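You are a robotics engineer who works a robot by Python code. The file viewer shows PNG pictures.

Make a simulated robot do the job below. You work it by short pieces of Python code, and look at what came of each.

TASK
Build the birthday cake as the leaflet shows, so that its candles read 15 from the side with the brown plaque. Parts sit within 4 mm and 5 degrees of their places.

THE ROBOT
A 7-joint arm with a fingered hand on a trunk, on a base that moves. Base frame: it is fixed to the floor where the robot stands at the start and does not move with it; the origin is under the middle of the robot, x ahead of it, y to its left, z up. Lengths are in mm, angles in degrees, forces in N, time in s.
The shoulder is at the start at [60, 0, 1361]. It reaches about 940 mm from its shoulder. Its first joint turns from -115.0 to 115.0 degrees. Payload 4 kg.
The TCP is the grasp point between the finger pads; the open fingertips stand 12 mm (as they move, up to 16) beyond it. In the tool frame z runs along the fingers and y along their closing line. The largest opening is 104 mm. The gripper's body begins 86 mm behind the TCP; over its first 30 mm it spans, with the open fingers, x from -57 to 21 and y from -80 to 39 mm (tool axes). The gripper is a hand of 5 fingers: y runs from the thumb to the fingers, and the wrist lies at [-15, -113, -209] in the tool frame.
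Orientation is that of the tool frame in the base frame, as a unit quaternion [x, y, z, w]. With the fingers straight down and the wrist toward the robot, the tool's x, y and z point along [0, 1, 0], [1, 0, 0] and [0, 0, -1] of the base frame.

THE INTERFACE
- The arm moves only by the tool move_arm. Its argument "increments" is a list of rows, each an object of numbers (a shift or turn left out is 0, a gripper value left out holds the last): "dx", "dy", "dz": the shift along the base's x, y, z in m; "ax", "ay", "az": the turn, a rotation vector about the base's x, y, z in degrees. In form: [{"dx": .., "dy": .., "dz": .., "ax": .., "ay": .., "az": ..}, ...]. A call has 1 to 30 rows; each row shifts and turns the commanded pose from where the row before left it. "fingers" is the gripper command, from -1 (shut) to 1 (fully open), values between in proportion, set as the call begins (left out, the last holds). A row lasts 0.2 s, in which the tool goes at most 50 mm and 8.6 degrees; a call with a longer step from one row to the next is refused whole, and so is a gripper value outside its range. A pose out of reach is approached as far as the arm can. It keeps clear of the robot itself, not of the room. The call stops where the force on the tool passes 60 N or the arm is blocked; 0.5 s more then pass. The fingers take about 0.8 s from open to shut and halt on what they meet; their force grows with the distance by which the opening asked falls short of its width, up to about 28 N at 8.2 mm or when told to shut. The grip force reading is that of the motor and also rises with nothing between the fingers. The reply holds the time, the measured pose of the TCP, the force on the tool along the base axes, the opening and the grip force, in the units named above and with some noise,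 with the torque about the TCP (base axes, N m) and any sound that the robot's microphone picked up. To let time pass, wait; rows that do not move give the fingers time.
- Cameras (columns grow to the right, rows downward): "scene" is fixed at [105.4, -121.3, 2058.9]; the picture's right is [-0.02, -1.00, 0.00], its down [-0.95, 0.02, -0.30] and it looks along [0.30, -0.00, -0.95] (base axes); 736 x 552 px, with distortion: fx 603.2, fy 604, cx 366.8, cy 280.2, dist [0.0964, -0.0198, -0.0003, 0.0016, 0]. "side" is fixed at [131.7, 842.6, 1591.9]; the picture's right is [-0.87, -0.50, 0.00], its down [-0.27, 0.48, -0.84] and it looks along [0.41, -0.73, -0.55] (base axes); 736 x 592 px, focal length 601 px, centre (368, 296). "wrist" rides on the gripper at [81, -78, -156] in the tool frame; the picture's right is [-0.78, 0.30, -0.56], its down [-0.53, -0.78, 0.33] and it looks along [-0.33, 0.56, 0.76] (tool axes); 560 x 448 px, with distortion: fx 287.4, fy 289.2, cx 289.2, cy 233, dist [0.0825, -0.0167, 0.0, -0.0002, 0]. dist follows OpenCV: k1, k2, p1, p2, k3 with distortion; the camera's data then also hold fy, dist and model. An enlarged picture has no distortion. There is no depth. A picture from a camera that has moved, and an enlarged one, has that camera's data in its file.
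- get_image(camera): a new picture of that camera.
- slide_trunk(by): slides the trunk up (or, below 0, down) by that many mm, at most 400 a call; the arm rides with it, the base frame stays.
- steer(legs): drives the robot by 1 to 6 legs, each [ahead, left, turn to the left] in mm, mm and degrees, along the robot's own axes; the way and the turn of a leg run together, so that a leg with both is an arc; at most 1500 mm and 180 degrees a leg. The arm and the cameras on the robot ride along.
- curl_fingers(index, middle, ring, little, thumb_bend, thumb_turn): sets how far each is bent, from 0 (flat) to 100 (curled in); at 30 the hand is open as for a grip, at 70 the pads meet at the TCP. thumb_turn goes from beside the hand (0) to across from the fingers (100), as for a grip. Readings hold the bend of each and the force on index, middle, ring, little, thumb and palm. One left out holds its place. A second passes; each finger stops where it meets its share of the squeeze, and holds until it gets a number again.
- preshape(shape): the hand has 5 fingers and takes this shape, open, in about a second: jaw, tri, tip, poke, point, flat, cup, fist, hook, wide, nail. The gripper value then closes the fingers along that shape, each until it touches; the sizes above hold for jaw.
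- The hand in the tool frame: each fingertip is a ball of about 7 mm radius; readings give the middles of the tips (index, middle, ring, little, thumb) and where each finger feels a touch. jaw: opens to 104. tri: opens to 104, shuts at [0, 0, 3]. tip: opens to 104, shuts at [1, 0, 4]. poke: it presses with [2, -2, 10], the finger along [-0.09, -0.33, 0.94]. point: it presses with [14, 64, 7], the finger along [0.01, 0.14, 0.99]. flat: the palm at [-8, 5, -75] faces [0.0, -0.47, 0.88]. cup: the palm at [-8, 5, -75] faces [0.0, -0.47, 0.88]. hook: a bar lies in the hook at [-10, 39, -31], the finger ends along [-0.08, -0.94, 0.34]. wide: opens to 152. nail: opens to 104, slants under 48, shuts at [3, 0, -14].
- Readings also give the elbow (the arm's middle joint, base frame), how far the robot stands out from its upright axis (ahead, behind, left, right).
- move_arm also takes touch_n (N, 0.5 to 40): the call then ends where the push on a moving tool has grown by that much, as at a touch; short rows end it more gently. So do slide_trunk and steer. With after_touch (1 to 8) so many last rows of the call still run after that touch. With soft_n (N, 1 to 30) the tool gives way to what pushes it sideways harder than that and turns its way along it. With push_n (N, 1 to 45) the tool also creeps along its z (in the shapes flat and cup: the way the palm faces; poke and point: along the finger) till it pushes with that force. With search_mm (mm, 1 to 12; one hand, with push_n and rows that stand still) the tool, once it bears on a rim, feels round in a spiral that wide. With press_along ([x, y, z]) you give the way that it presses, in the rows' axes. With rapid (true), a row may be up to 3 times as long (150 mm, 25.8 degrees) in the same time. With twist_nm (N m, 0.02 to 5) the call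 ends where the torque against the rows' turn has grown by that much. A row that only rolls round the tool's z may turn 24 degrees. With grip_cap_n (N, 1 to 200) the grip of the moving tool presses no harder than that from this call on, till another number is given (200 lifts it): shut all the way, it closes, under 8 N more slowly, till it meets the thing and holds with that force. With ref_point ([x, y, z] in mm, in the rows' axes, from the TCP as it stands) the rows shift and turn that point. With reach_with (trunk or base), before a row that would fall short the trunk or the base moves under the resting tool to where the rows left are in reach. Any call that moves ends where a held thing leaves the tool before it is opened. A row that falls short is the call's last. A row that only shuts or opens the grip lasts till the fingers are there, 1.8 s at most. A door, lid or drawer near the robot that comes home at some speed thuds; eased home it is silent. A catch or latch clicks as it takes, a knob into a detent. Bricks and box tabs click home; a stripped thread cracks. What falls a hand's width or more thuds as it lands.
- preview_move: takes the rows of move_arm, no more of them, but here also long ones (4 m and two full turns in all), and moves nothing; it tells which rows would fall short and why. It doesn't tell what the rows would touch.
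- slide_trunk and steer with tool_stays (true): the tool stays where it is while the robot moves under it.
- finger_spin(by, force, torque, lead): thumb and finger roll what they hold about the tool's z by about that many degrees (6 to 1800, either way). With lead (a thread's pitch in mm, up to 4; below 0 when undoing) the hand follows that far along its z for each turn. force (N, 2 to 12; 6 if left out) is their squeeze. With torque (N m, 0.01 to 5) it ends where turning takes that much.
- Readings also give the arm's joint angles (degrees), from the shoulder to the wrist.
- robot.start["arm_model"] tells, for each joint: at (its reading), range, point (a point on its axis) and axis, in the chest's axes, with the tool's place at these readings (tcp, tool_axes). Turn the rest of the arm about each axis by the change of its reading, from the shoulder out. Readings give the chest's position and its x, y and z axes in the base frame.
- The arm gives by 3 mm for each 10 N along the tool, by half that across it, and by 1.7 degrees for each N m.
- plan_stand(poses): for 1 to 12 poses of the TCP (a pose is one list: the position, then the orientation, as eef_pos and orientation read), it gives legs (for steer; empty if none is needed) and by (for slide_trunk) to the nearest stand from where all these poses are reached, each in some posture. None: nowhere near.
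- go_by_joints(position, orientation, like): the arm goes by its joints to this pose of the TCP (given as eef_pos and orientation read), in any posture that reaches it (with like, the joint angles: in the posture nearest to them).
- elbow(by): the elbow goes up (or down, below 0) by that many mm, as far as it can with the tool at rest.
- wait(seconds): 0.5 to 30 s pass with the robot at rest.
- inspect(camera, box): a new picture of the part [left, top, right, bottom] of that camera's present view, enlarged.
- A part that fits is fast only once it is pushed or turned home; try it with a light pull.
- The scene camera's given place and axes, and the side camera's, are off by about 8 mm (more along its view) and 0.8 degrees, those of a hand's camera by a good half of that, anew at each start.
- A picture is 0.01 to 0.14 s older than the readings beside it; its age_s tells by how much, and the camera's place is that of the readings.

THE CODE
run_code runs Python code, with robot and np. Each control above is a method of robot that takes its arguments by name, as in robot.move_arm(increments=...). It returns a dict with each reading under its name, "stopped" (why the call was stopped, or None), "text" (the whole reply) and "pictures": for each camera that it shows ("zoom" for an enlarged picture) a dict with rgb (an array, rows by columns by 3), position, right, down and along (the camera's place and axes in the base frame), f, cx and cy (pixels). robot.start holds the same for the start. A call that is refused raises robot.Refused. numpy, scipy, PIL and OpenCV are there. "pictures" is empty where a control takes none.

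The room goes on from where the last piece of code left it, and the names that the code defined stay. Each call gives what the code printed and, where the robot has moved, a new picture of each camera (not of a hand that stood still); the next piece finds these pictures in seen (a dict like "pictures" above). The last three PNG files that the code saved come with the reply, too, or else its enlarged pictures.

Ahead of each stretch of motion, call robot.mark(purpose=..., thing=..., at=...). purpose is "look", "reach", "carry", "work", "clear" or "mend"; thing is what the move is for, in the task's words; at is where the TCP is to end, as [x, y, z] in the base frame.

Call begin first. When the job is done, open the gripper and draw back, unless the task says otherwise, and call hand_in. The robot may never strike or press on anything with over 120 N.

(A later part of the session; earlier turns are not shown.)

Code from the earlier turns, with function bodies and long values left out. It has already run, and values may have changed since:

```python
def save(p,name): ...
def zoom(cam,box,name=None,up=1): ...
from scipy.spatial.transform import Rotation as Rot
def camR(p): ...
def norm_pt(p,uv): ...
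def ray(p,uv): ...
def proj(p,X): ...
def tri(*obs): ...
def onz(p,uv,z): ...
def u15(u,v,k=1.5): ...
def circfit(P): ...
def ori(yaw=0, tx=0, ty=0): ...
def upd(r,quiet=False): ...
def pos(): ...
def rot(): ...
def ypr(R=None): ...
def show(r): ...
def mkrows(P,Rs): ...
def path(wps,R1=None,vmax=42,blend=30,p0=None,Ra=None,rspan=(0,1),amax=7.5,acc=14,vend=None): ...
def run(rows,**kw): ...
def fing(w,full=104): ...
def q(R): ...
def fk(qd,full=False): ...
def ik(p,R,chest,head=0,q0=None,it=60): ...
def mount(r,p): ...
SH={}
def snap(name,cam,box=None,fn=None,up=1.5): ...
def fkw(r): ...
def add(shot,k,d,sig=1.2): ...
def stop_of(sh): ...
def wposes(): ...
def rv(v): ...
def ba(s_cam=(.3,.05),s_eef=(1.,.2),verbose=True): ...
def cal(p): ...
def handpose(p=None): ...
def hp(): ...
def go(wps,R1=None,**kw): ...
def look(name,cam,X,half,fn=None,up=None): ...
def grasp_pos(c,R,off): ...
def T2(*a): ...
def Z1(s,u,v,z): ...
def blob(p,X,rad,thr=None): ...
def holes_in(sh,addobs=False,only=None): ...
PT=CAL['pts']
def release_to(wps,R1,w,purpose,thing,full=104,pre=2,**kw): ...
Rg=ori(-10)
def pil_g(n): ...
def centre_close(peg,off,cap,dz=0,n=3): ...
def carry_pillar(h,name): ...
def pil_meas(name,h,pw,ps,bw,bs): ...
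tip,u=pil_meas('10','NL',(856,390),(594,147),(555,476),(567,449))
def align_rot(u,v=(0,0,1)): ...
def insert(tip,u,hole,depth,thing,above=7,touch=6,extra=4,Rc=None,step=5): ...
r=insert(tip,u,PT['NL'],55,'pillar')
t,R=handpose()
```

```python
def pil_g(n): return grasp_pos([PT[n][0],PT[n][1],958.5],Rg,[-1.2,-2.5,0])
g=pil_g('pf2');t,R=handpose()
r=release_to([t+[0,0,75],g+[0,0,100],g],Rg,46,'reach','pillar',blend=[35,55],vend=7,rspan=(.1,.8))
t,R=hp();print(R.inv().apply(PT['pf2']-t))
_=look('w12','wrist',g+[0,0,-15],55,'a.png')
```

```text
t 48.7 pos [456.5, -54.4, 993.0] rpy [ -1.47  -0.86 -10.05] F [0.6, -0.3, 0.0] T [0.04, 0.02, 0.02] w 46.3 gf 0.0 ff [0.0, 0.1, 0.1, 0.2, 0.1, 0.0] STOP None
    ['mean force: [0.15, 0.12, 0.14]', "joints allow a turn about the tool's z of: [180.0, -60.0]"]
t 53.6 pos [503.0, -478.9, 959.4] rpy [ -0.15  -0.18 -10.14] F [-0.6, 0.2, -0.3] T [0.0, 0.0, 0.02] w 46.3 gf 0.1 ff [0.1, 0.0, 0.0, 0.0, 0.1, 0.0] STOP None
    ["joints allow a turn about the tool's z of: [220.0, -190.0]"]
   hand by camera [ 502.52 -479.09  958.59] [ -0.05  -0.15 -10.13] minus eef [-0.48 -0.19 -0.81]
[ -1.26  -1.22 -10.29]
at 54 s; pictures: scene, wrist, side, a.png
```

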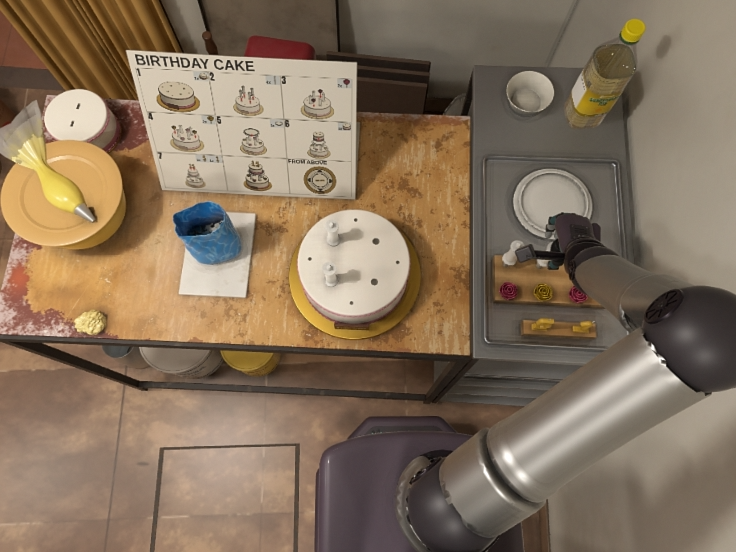

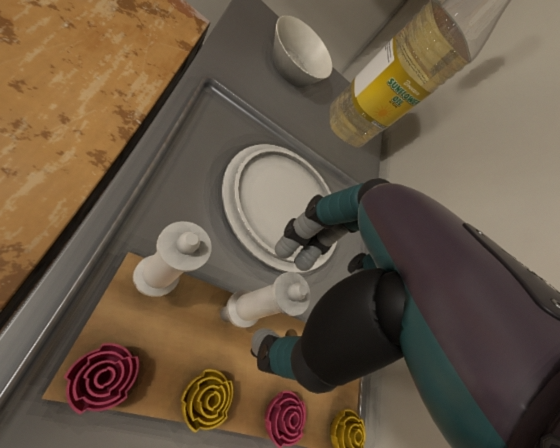

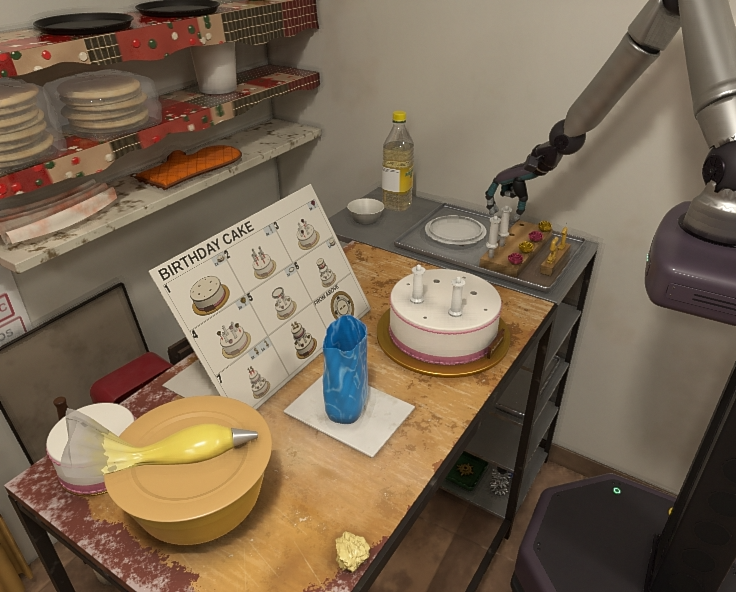

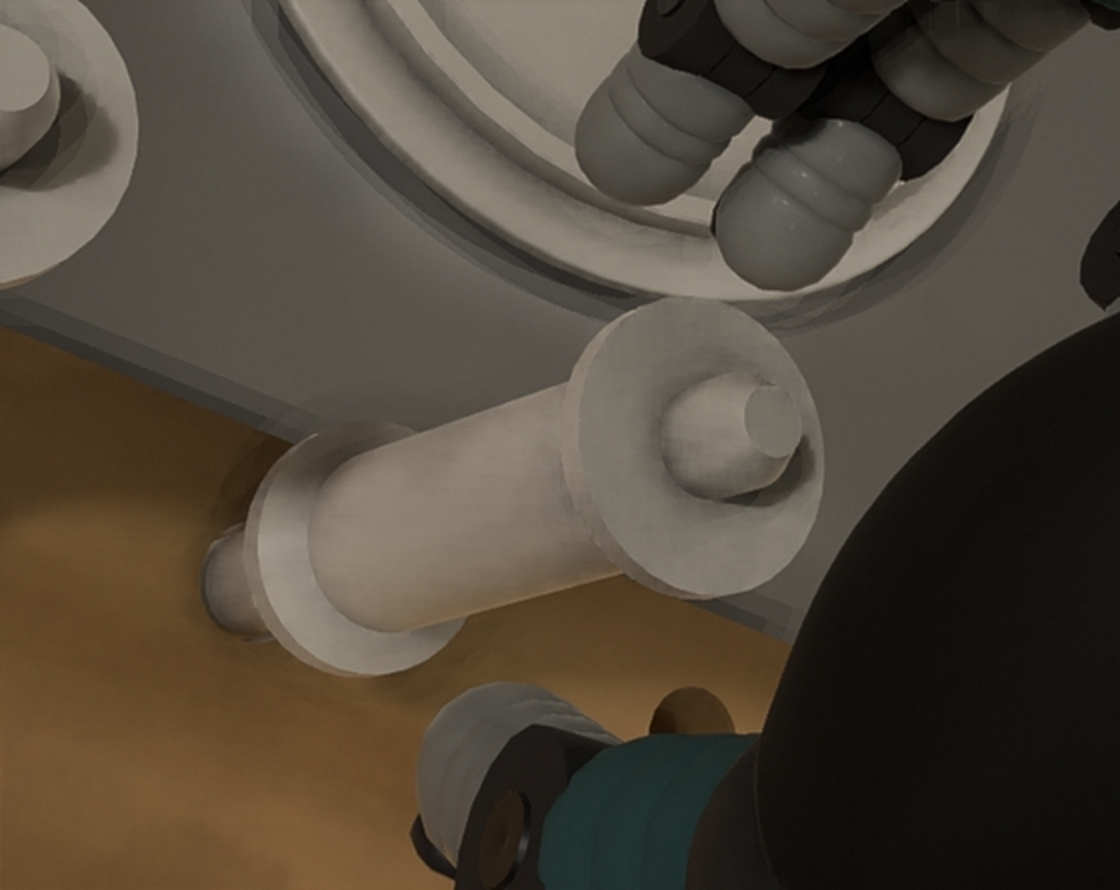

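```python
def close(cap,d=(0,0,0),minf=3):
    rows=([dict(dx=d[0]/1000,dy=d[1]/1000,dz=d[2]/1000)] if np.linalg.norm(d)>0 else [])+[{}]*5
    r=run(rows,fingers=-1,grip_cap_n=cap)
    if r['finger forces'][4]<minf: r=run([{}]*2)
    print(r['fingertips']);return r
t,R=handpose();print(R.inv().apply(Z1('w12',772,420,979)-t))
r=close(14,(0,0,-1))
t,R=hp();_=look('w13','wrist',t+[0,0,-15],55,'a.png')
def carry_pillar(h,name):
    t,R=handpose();tg=grasp_pos(PT[h]+[0,0,133],Rg,[-1.2,-2.5,0])
    robot.mark(purpose='carry',thing='pillar',at=list(map(float,tg-[0,0,76])))
    r=go([t+[0,0,75],[t[0]+ (60 if t[1]<-440 else 0),t[1]+70,1088],[tg[0]+5,tg[1]-90,1084],tg],Rg,blend=[35,70,60],acc=10,vend=10)
    t,R=hp()
    look('w'+name,'wrist',t+[0,0,-55],95,'b.png');look('s'+name,'side',t+[0,0,-55],130,'c.png')
if r['finger forces'][4]>4: carry_pillar('FR','14')
```

```text
[ -0.59  -2.09 -20.42]
t 55.4 pos [503.2, -480.3, 959.0] rpy [ -0.15  -0.18 -10.14] F [0.6, 0.0, 0.0] T [-0.04, -0.02, 0.01] w 11.2 gf 9.8 ff [3.7, 3.8, 0.0, 0.0, 6.7, 0.0] STOP None
    ['mean force: [-0.04, 0.0, -0.13]', 'touch: [[6.5, 5.7, 3.0], [-5.9, 7.7, 4.4], -, -, [0.1, -10.0, 1.1]]', "joints allow a turn about the tool's z of: [220.0, -190.0]"]
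[[8.7, 9.8, 3.8], [-9.0, 10.5, 3.9], [-24.9, -7.0, -57.1], [-35.4, -7.8, -63.0], [0.6, -15.4, 3.4]]
   hand by camera [ 503.42 -479.08  958.66] [  0.03  -0.14 -10.13] minus eef [ 0.22  1.22 -0.34]
t 59.1 pos [535.5, -144.1, 1069.0] rpy [ -0.23  -0.1  -10.14] F [-0.6, 0.4, 0.0] T [-0.01, -0.03, -0.03] w 9.9 gf 11.5 ff [4.1, 6.3, 0.0, 0.0, 9.7, 0.0] STOP None
    ['touch: [[5.8, 5.7, 3.2], [-7.0, 6.8, 4.2], -, -, [-0.9, -8.2, 2.2]]', "joints allow a turn about the tool's z of: [180.0, -20.0]"]
   hand by camera [ 535.3  -143.44 1068.04] [ -0.1   -0.14 -10.04] minus eef [-0.2   0.66 -0.96]
at 59 s; pictures: scene, wrist, side, a.png, b.png, c.png
```

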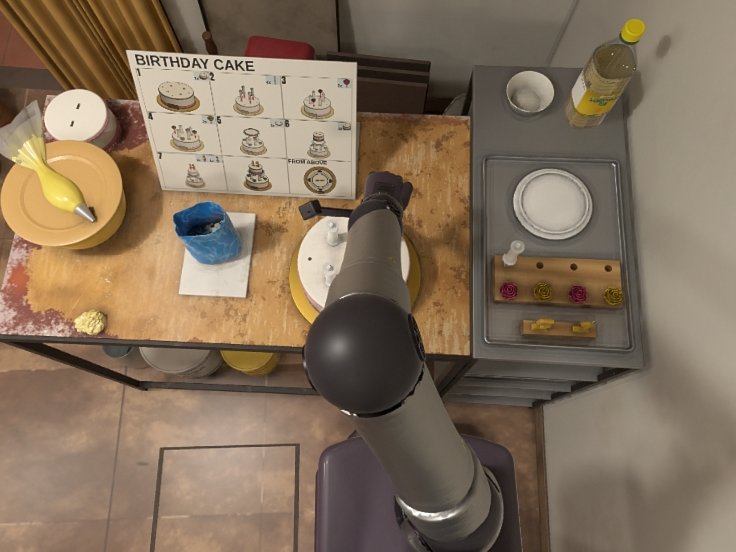

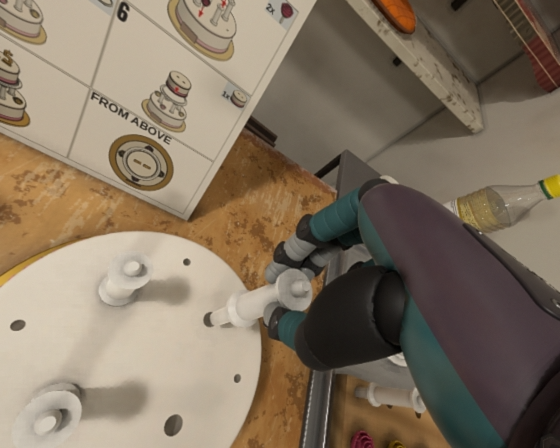

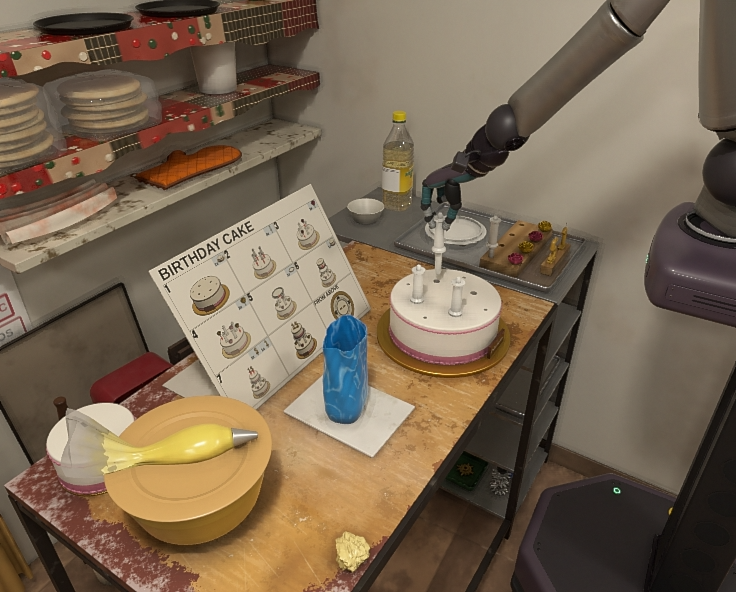

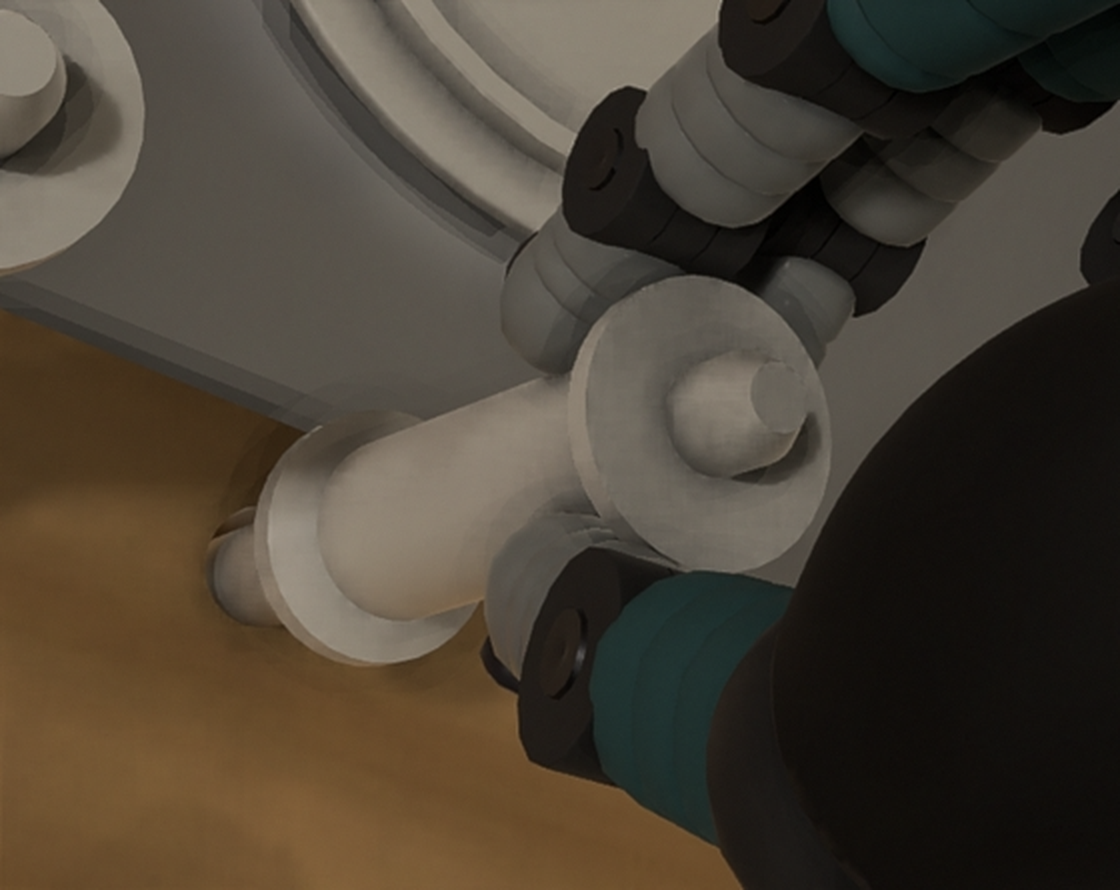

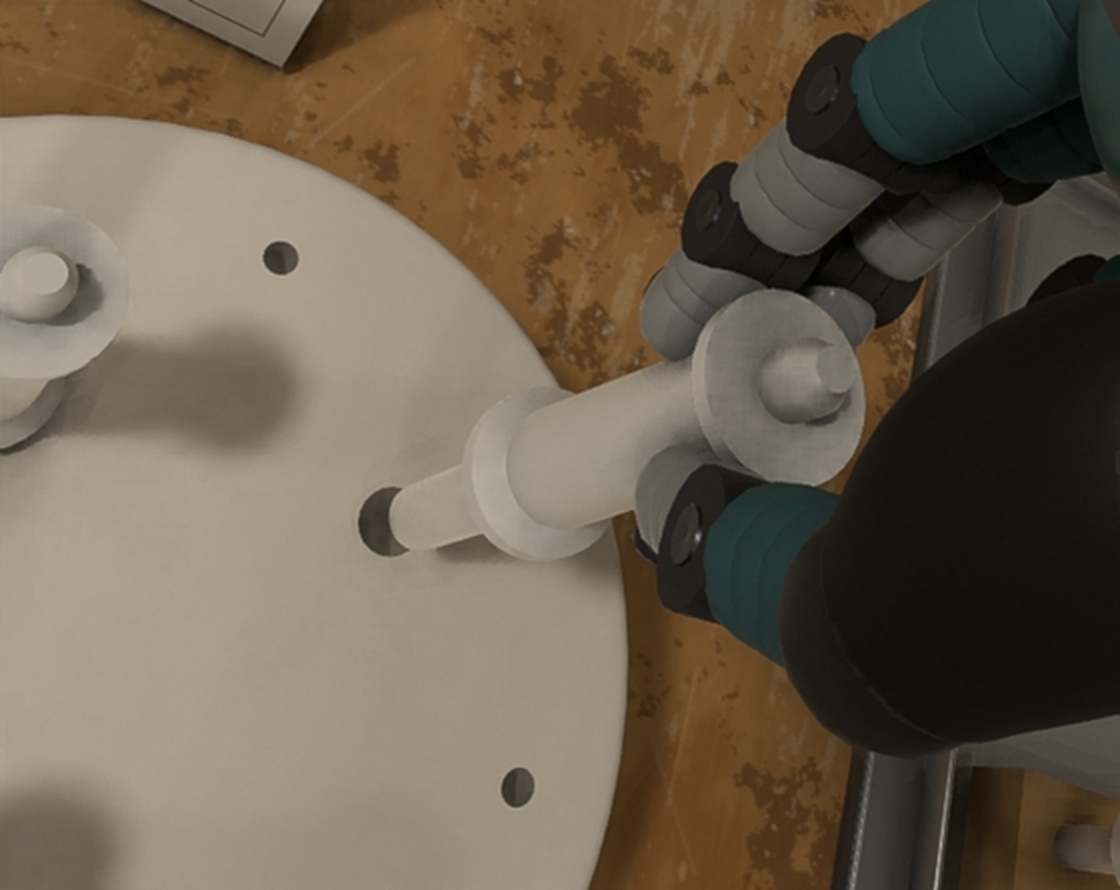

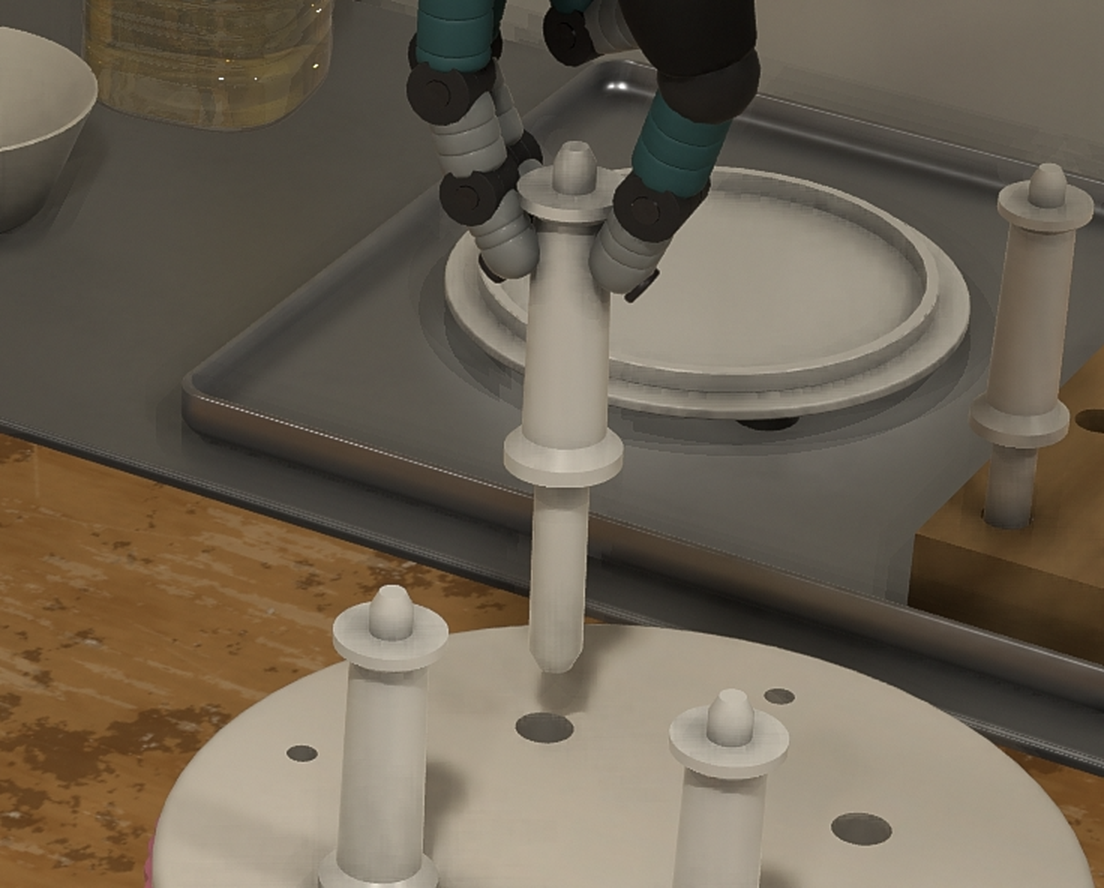

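```python
tip,u=pil_meas('14','FR',(835,369),(576,146),(545,474),(563,453))
if np.linalg.norm(tip[:2]-PT['FR'][:2])<6 and u[2]>.998:
    r=insert(tip,u,PT['FR'],55,'pillar')
    t,R=handpose();_=look('s15','side',t+[0,0,-30],80,'b.png')
```

```text
w14 {'F': [-0.7, 0.5], 'R': [-0.1, 0.6]}
s14 {'F': [0.0, -0.0], 'R': [-0.1, 0.0]}
peg [ 535.21 -143.67 1090.86] [0.19 0.19] base [ 532.62 -142.51 1012.59] [0.28 0.28] lean deg [ 1.9  -0.84] tip-hole [-2.85  2.64 20.69] len 78.31870031852328
peg in tool [ -0.29   0.01 -22.82]
t 63.2 pos [534.2, -143.2, 993.3] rpy [ -0.49  -1.83 -10.13] F [-0.4, 0.6, 1.3] T [0.02, 0.01, -0.02] w 9.3 gf 13.9 ff [7.3, 9.1, 0.0, 0.0, 13.4, 0.1] STOP stopped in row 17: the force on the tool changed by as much as was asked; the commanded pose now lies on the row's line, as far along as the tool got
    ['touch: [[4.4, 6.6, 2.8], [-6.7, 7.0, 3.5], -, -, [-1.2, -9.2, 2.7]]', "joints allow a turn about the tool's z of: [180.0, -360.0]", "stopped in row 17: the force on the tool changed by as much as was asked; the commanded pose now lies on the row's line, as far along as the tool got"]
   hand by camera [ 536.41 -142.41  992.71] [ -0.42  -1.75 -10.1 ] minus eef [ 2.21  0.79 -0.59]
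   short of seat by 0.2595060773624027
at 63 s; pictures: scene, wrist, side, b.png
```

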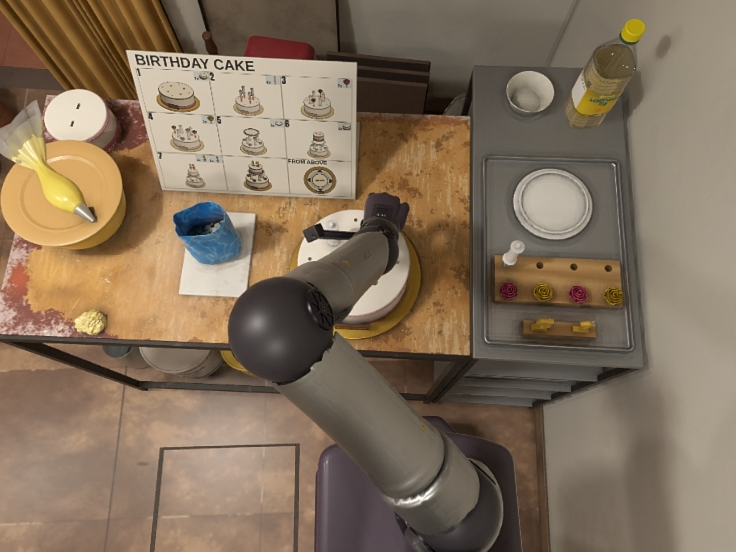

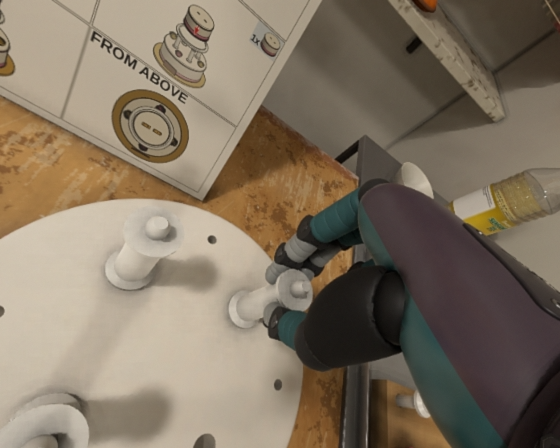

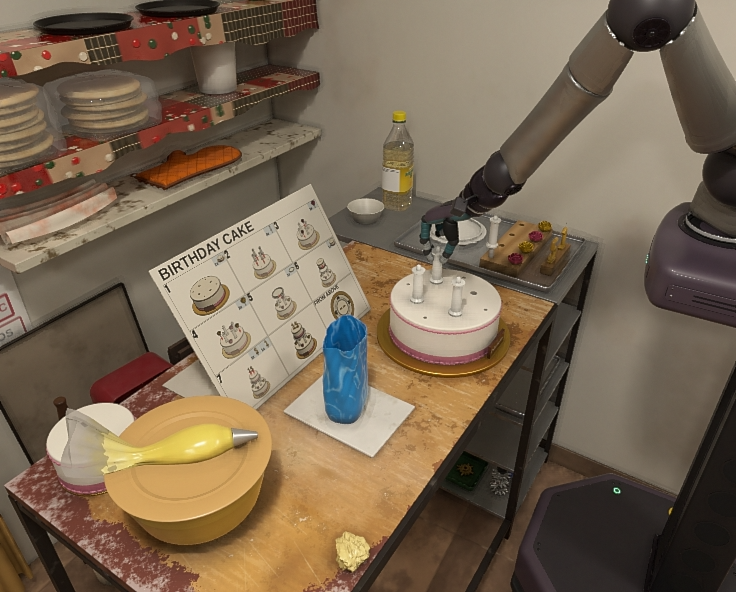

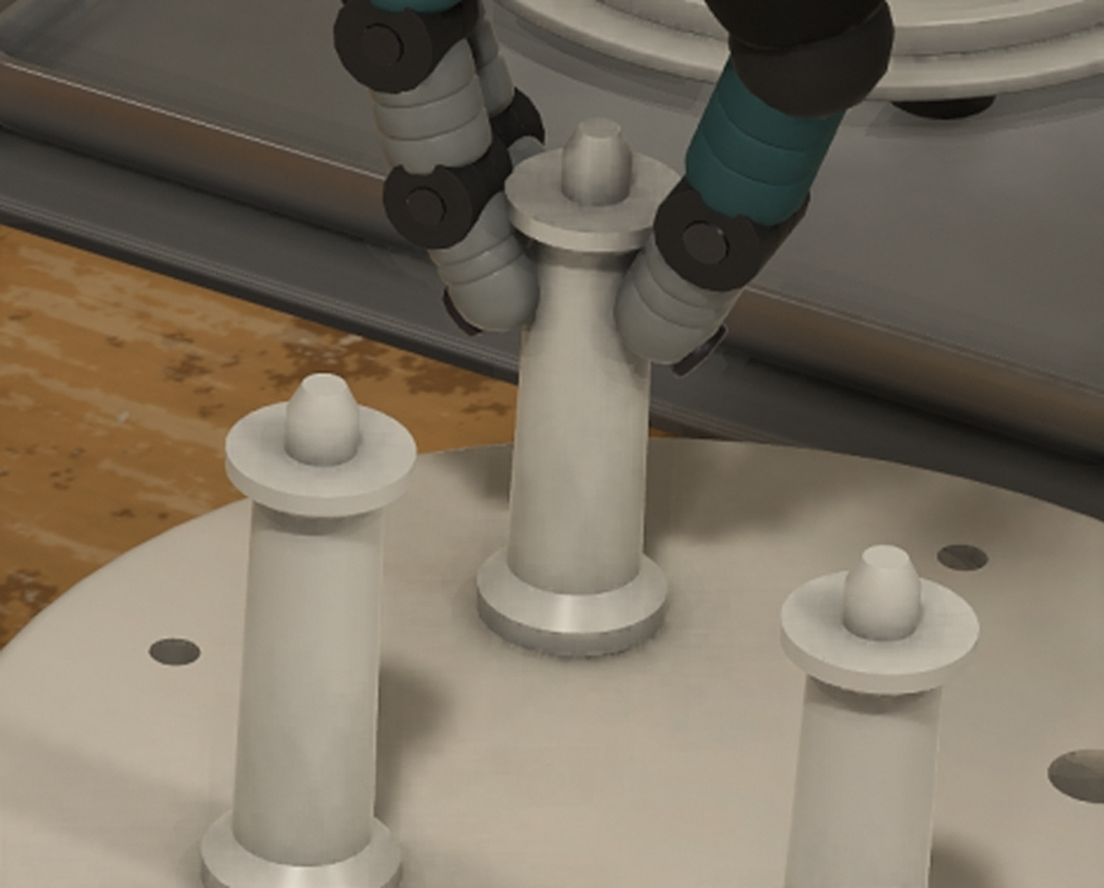

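```python
def pil_g(n): return grasp_pos([PT[n][0],PT[n][1],958.],Rg,[-0.8,-1.0,0])
g=pil_g('pf1');t,R=handpose()
r=release_to([t+[0,0,75],g+[0,0,100],g],Rg,46,'reach','pillar',blend=[35,55],vend=7,rspan=(.1,.8))
t,R=hp();e=R.inv().apply(PT['pf1']-t);print(e)
_=look('w16','wrist',g+[0,0,-15],55,'a.png')
snap('w16_plate','wrist',[230,100,400,260])
if np.hypot(e[0],e[1])<5:
    d=R.apply([e[0]+.8,e[1]+1.,0]);d=d if np.linalg.norm(d)>1.2 else np.zeros(3)
    r=close(14,d)
    if r['finger forces'][4]>4: carry_pillar('NR','17')
```

```text
t 65.4 pos [534.5, -146.2, 991.4] rpy [ -0.49  -1.83 -10.13] F [0.4, -0.9, 0.2] T [-0.01, -0.03, -0.02] w 45.7 gf 0.0 ff [0.0, 0.0, 0.0, 0.0, 0.1, 0.1] STOP None
    ['mean force: [-0.04, 0.21, 0.2]', "joints allow a turn about the tool's z of: [180.0, -360.0]"]
t 69.4 pos [504.1, -414.6, 959.2] rpy [-0.47 -0.2  -9.98] F [0.5, -0.6, -1.3] T [0.0, -0.01, 0.01] w 46.2 gf 0.0 ff [0.0, 0.0, 0.0, 0.0, 0.0, 0.0] STOP None
    ["joints allow a turn about the tool's z of: [220.0, -330.0]"]
   hand by camera [ 504.69 -415.08  959.3 ] [ -0.4   -0.09 -10.  ] minus eef [ 0.59 -0.48  0.1 ]
[ 2.9   0.15 -9.59]
t 71.2 pos [506.6, -411.2, 960.1] rpy [-0.47 -0.2  -9.98] F [0.5, -0.5, -0.4] T [-0.03, -0.05, 0.01] w 11.3 gf 10.0 ff [4.4, 5.5, 0.0, 0.0, 8.9, 0.1] STOP None
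    ['mean force: [0.07, -0.04, 0.09]', 'touch: [[4.5, 6.0, 3.0], [-6.8, 7.7, 4.3], -, -, [-1.0, -9.4, 0.5]]', "joints allow a turn about the tool's z of: [220.0, -330.0]"]
[[9.1, 9.4, 3.7], [-9.1, 12.1, 4.4], [-24.8, -7.0, -57.4], [-35.7, -7.3, -62.9], [0.3, -13.6, 3.5]]
t 75.2 pos [451.3, -139.9, 1070.4] rpy [  0.09  -0.07 -10.07] F [-0.4, -0.3, -0.1] T [-0.03, -0.02, 0.0] w 9.9 gf 14.0 ff [7.0, 9.8, 0.1, 0.1, 12.2, 0.1] STOP None
    ['touch: [[4.7, 5.8, 2.1], [-7.2, 7.9, 3.6], -, -, [-1.0, -8.3, 2.1]]', "joints allow a turn about the tool's z of: [200.0, -360.0]"]
   hand by camera [ 451.33 -140.32 1068.76] [  0.13  -0.08 -10.07] minus eef [ 0.03 -0.42 -1.64]
at 75 s; pictures: scene, wrist, side, a.png, b.png, c.png
```

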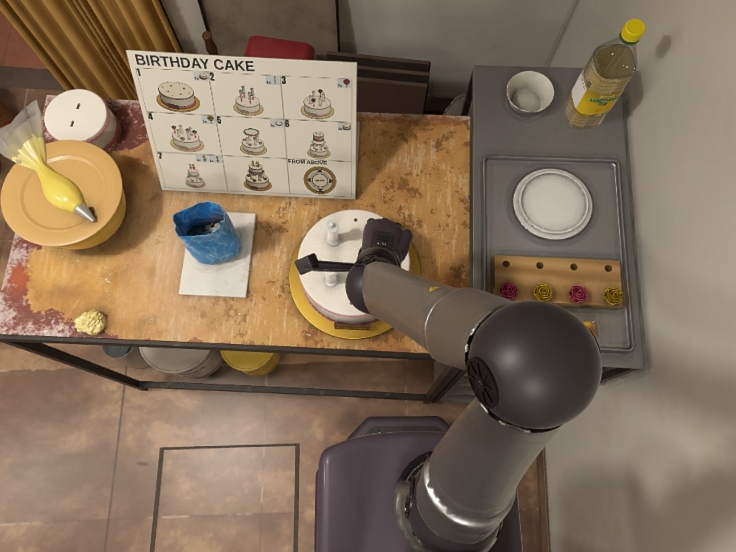

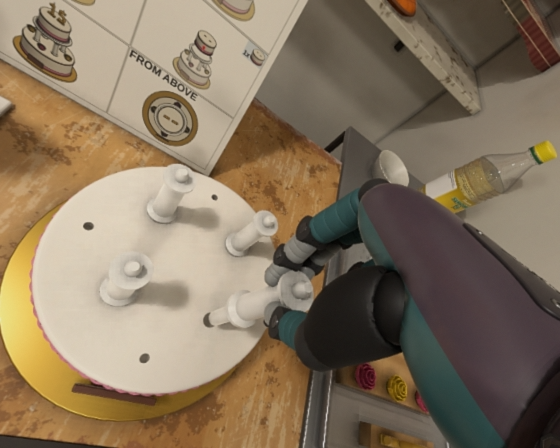

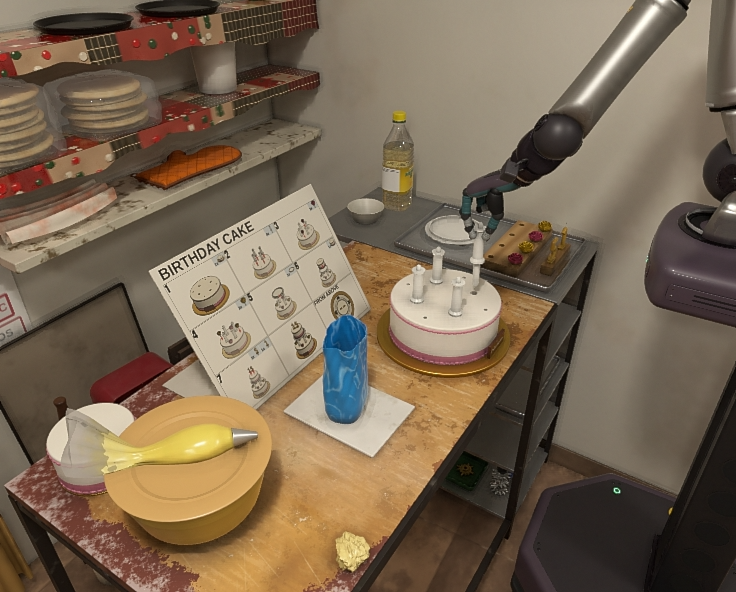

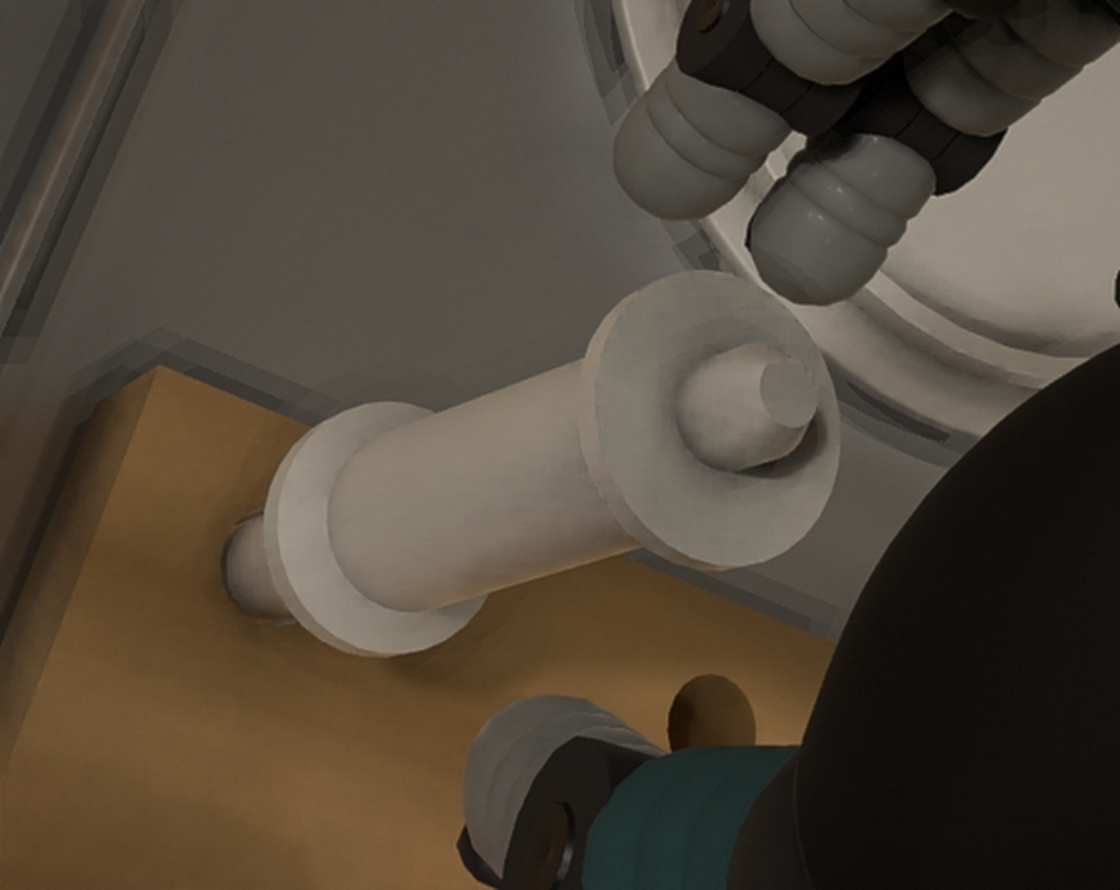

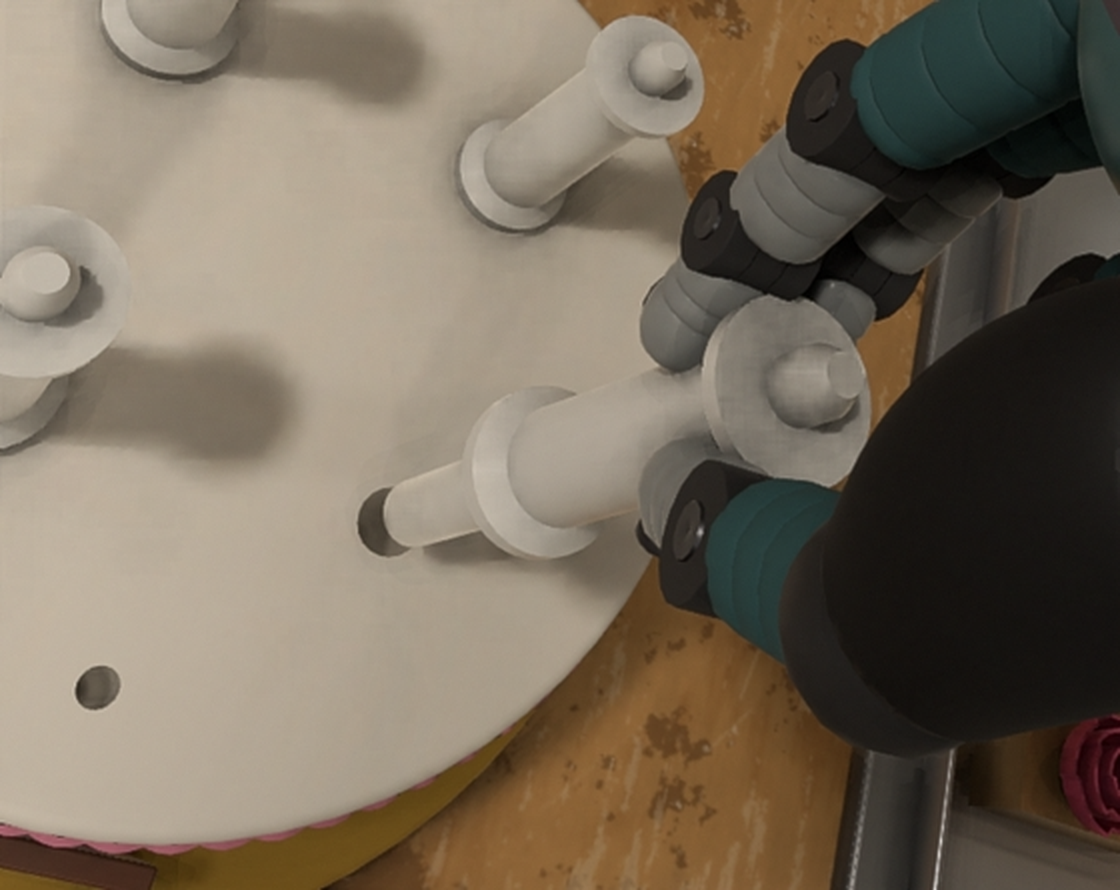

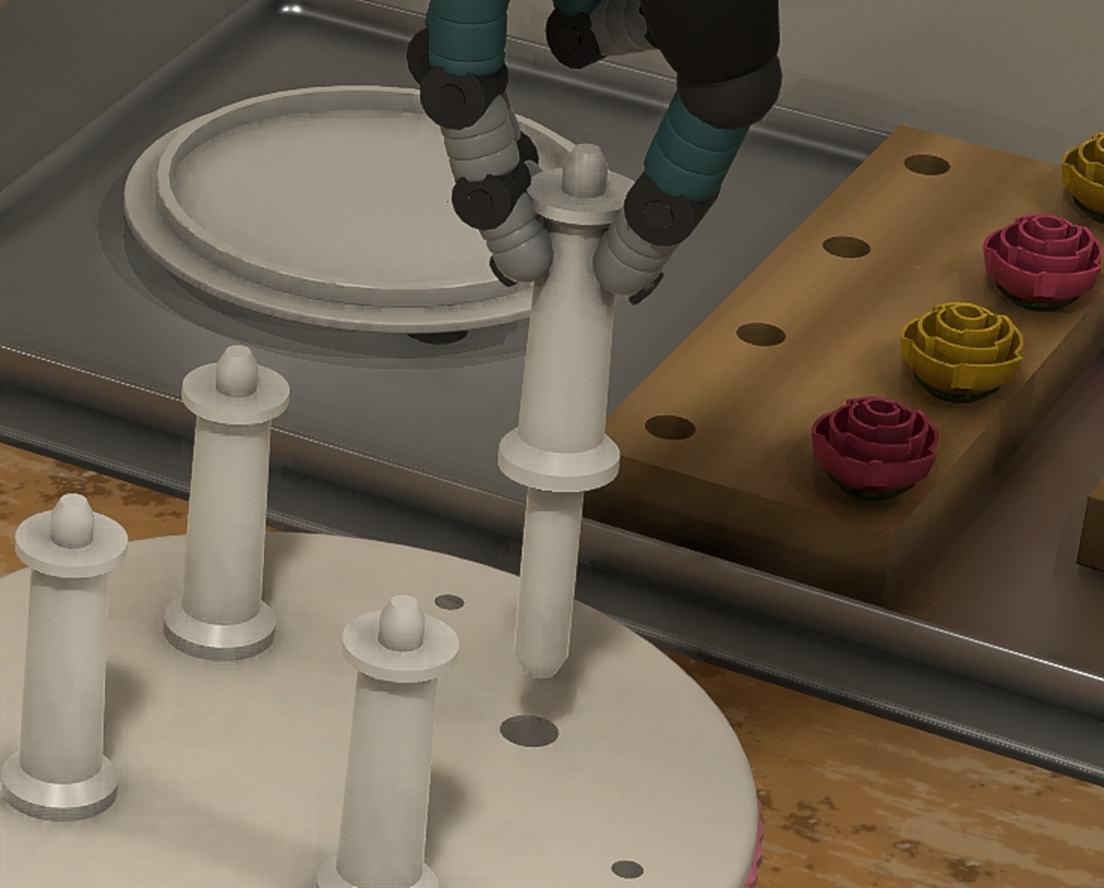

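```python
tip,u=pil_meas('17','NR',(846,373),(587,148),(545,472),(559,457))
if np.linalg.norm(tip[:2]-PT['NR'][:2])<6 and u[2]>.998:
    r=insert(tip,u,PT['NR'],55,'pillar')
    t,R=handpose();_=look('s18','side',t+[0,0,10],130,'b.png');print(r['fingertips'])
    _=look('s18r','side',PT['ro1']+[0,-30,-10],50,'c.png')
```

```text
w17 {'N': [-0.7, -0.8]}
s17 {'R': [-0.0, 0.0]}
peg [ 451.91 -143.4  1090.18] [0.48 0.48] base [ 449.18 -139.72 1012.01] [0.51 0.51] lean deg [ 1.99 -2.69] tip-hole [-2.43  2.61 20.15] len 78.30232212813347
peg in tool [ -2.88   1.14 -21.43]
t 79.4 pos [450.6, -137.8, 994.9] rpy [ -2.15  -2.39 -10.02] F [-0.5, -0.3, 1.0] T [0.0, 0.01, 0.0] w 9.9 gf 14.2 ff [6.3, 8.9, 0.0, 0.1, 12.9, 0.0] STOP stopped in row 17: the force on the tool changed by as much as was asked; the commanded pose now lies on the row's line, as far along as the tool got
    ['touch: [[5.1, 5.5, 1.4], [-6.9, 8.0, 3.2], -, -, [-0.9, -9.2, 1.8]]', "joints allow a turn about the tool's z of: [200.0, -360.0]", "stopped in row 17: the force on the tool changed by as much as was asked; the commanded pose now lies on the row's line, as far along as the tool got"]
   hand by camera [ 451.39 -138.48  993.16] [-2.09 -2.42 -9.98] minus eef [ 0.79 -0.68 -1.74]
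   short of seat by -0.5467680245461679
[[8.6, 8.1, 3.9], [-9.7, 11.6, 3.5], [-24.8, -3.9, -64.7], [-37.0, -6.2, -71.9], [-0.3, -14.4, 2.7]]
at 79 s; pictures: scene, wrist, side, b.png, c.png
```

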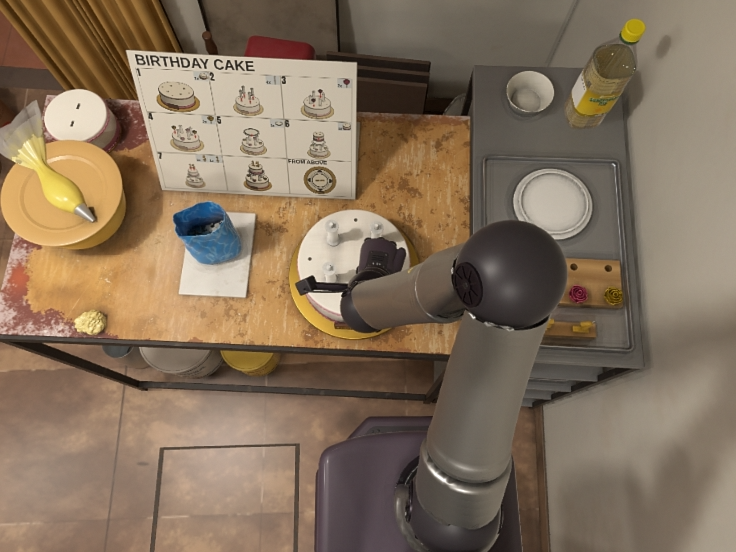

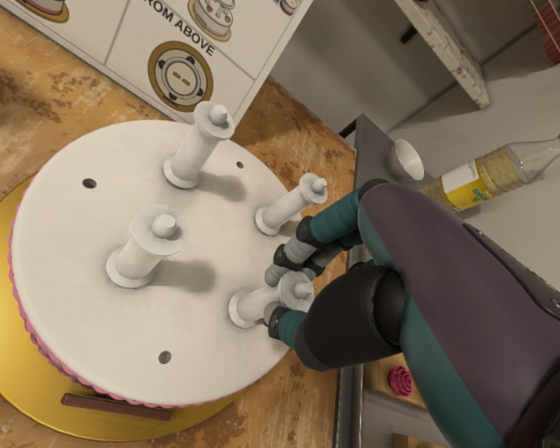

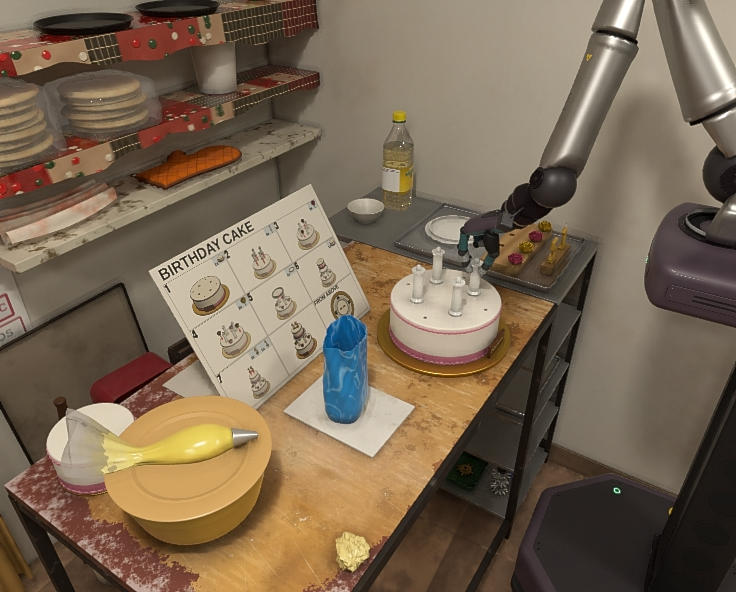

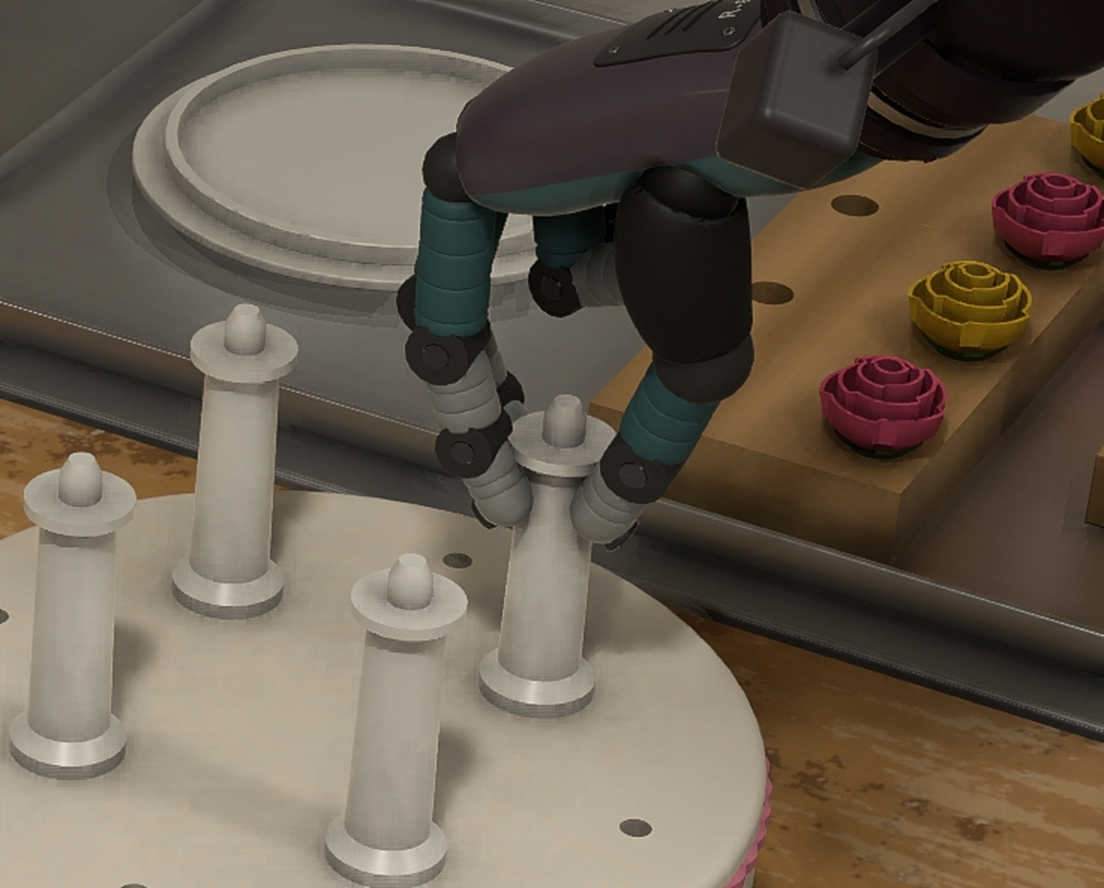

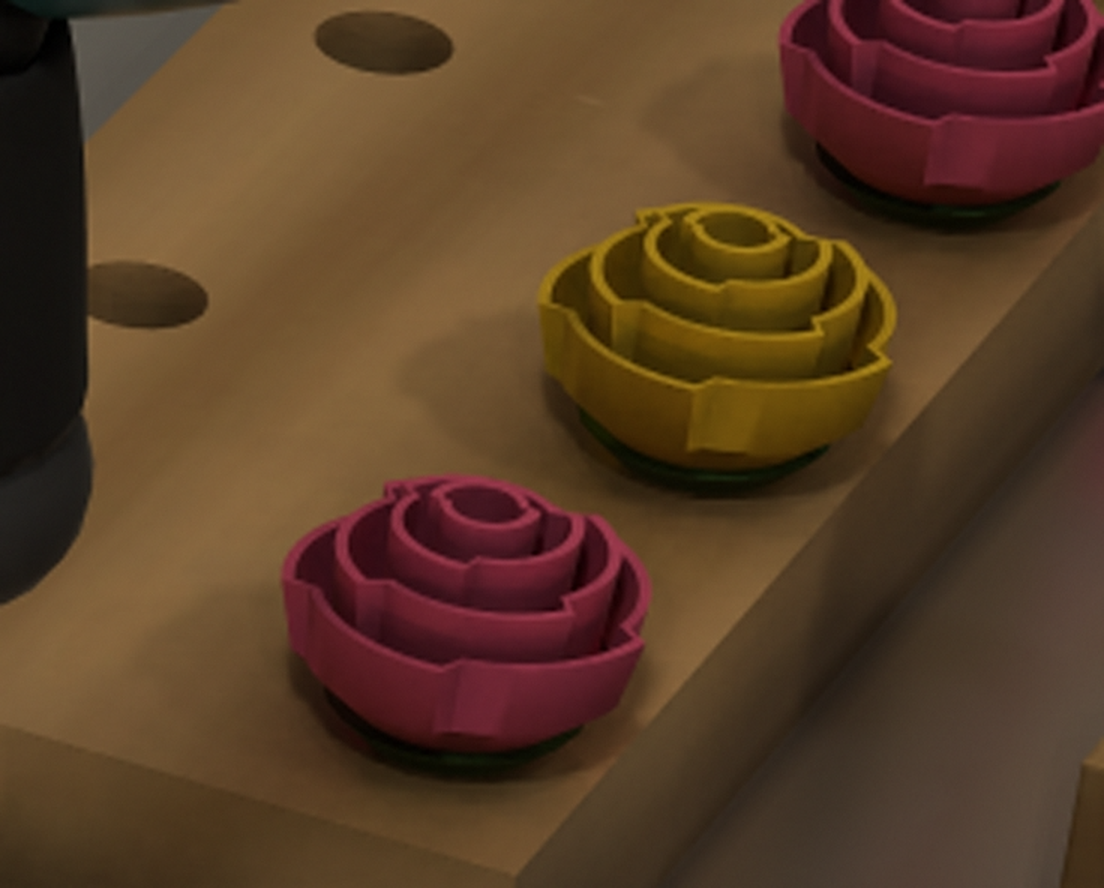

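```python
def inplane(sh,u,v,xt):
    st=SH[sh]['state'];t=np.array(st['eef_pos']);R=Rot.from_quat(st['orientation'])
    o,d=ray(cal(SH[sh]),u15(u,v,2 if SH[sh]['cam']=='wrist' else 1.5));o=R.inv().apply(o-t);d=R.inv().apply(d)
    return o+d*(xt-o[0])/d[0]
for n,u_,v_,x_ in [('itip',291,732,8),('iDIP',255,676,16),('iPIP',252,574,17),('iMCP',334,398,12),('mPIP',238,545,0),('ttip',538,775,0),('tIP',570,706,9),('tMCP',612,555,0),('tCMC',566,385,0),('rPIP',391,553,-18),('rDIP',486,562,-18),('palm',440,425,10),('palm2',680,365,5),('cam',712,120,90)]:
    print(n,inplane('s1_hand',u_,v_,x_))
print('closed')
for n,u_,v_,x_ in [('iDIP',461,452,16),('iPIP',435,355,17),('tIP',631,475,9),('tMCP',703,365,0),('tCMC',683,200,0),('rPIP',551,286,-18)]:
    print(n,inplane('s18',u_,v_,x_))
for n,u_,v_,x_ in [('iDIP',514,206,16),('iPIP',554,138,17)]: print(n,inplane('z3',u_,v_,x_))
```

```text
itip [ 8.   32.49  3.74]
iDIP [ 16.    40.3  -10.99]
iPIP [ 17.    44.   -36.12]
iMCP [ 12.    30.37 -80.24]
mPIP [  0.    57.47 -36.95]
ttip [  0.  -31.3   3.2]
tIP [  9.   -40.58 -18.28]
tMCP [  0.   -41.23 -52.85]
tCMC [  0.   -23.09 -89.72]
rPIP [-18.    24.28 -37.03]
rDIP [-18.    -1.34 -39.58]
palm [ 10.     2.81 -78.06]
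palm2 [   5.    -52.42 -100.11]
cam [  90.    -85.97 -172.47]
closed
iDIP [16.   16.71 -9.16]
iPIP [ 17.    25.98 -32.83]
tIP [  9.   -24.11 -16.72]
tMCP [  0.   -33.51 -46.29]
tCMC [  0.   -22.61 -85.58]
rPIP [-18.    16.83 -38.78]
iDIP [ 16.    37.5  -11.66]
iPIP [ 17.    42.71 -33.38]
at 79 s; pictures: none, as the robot has not moved
```

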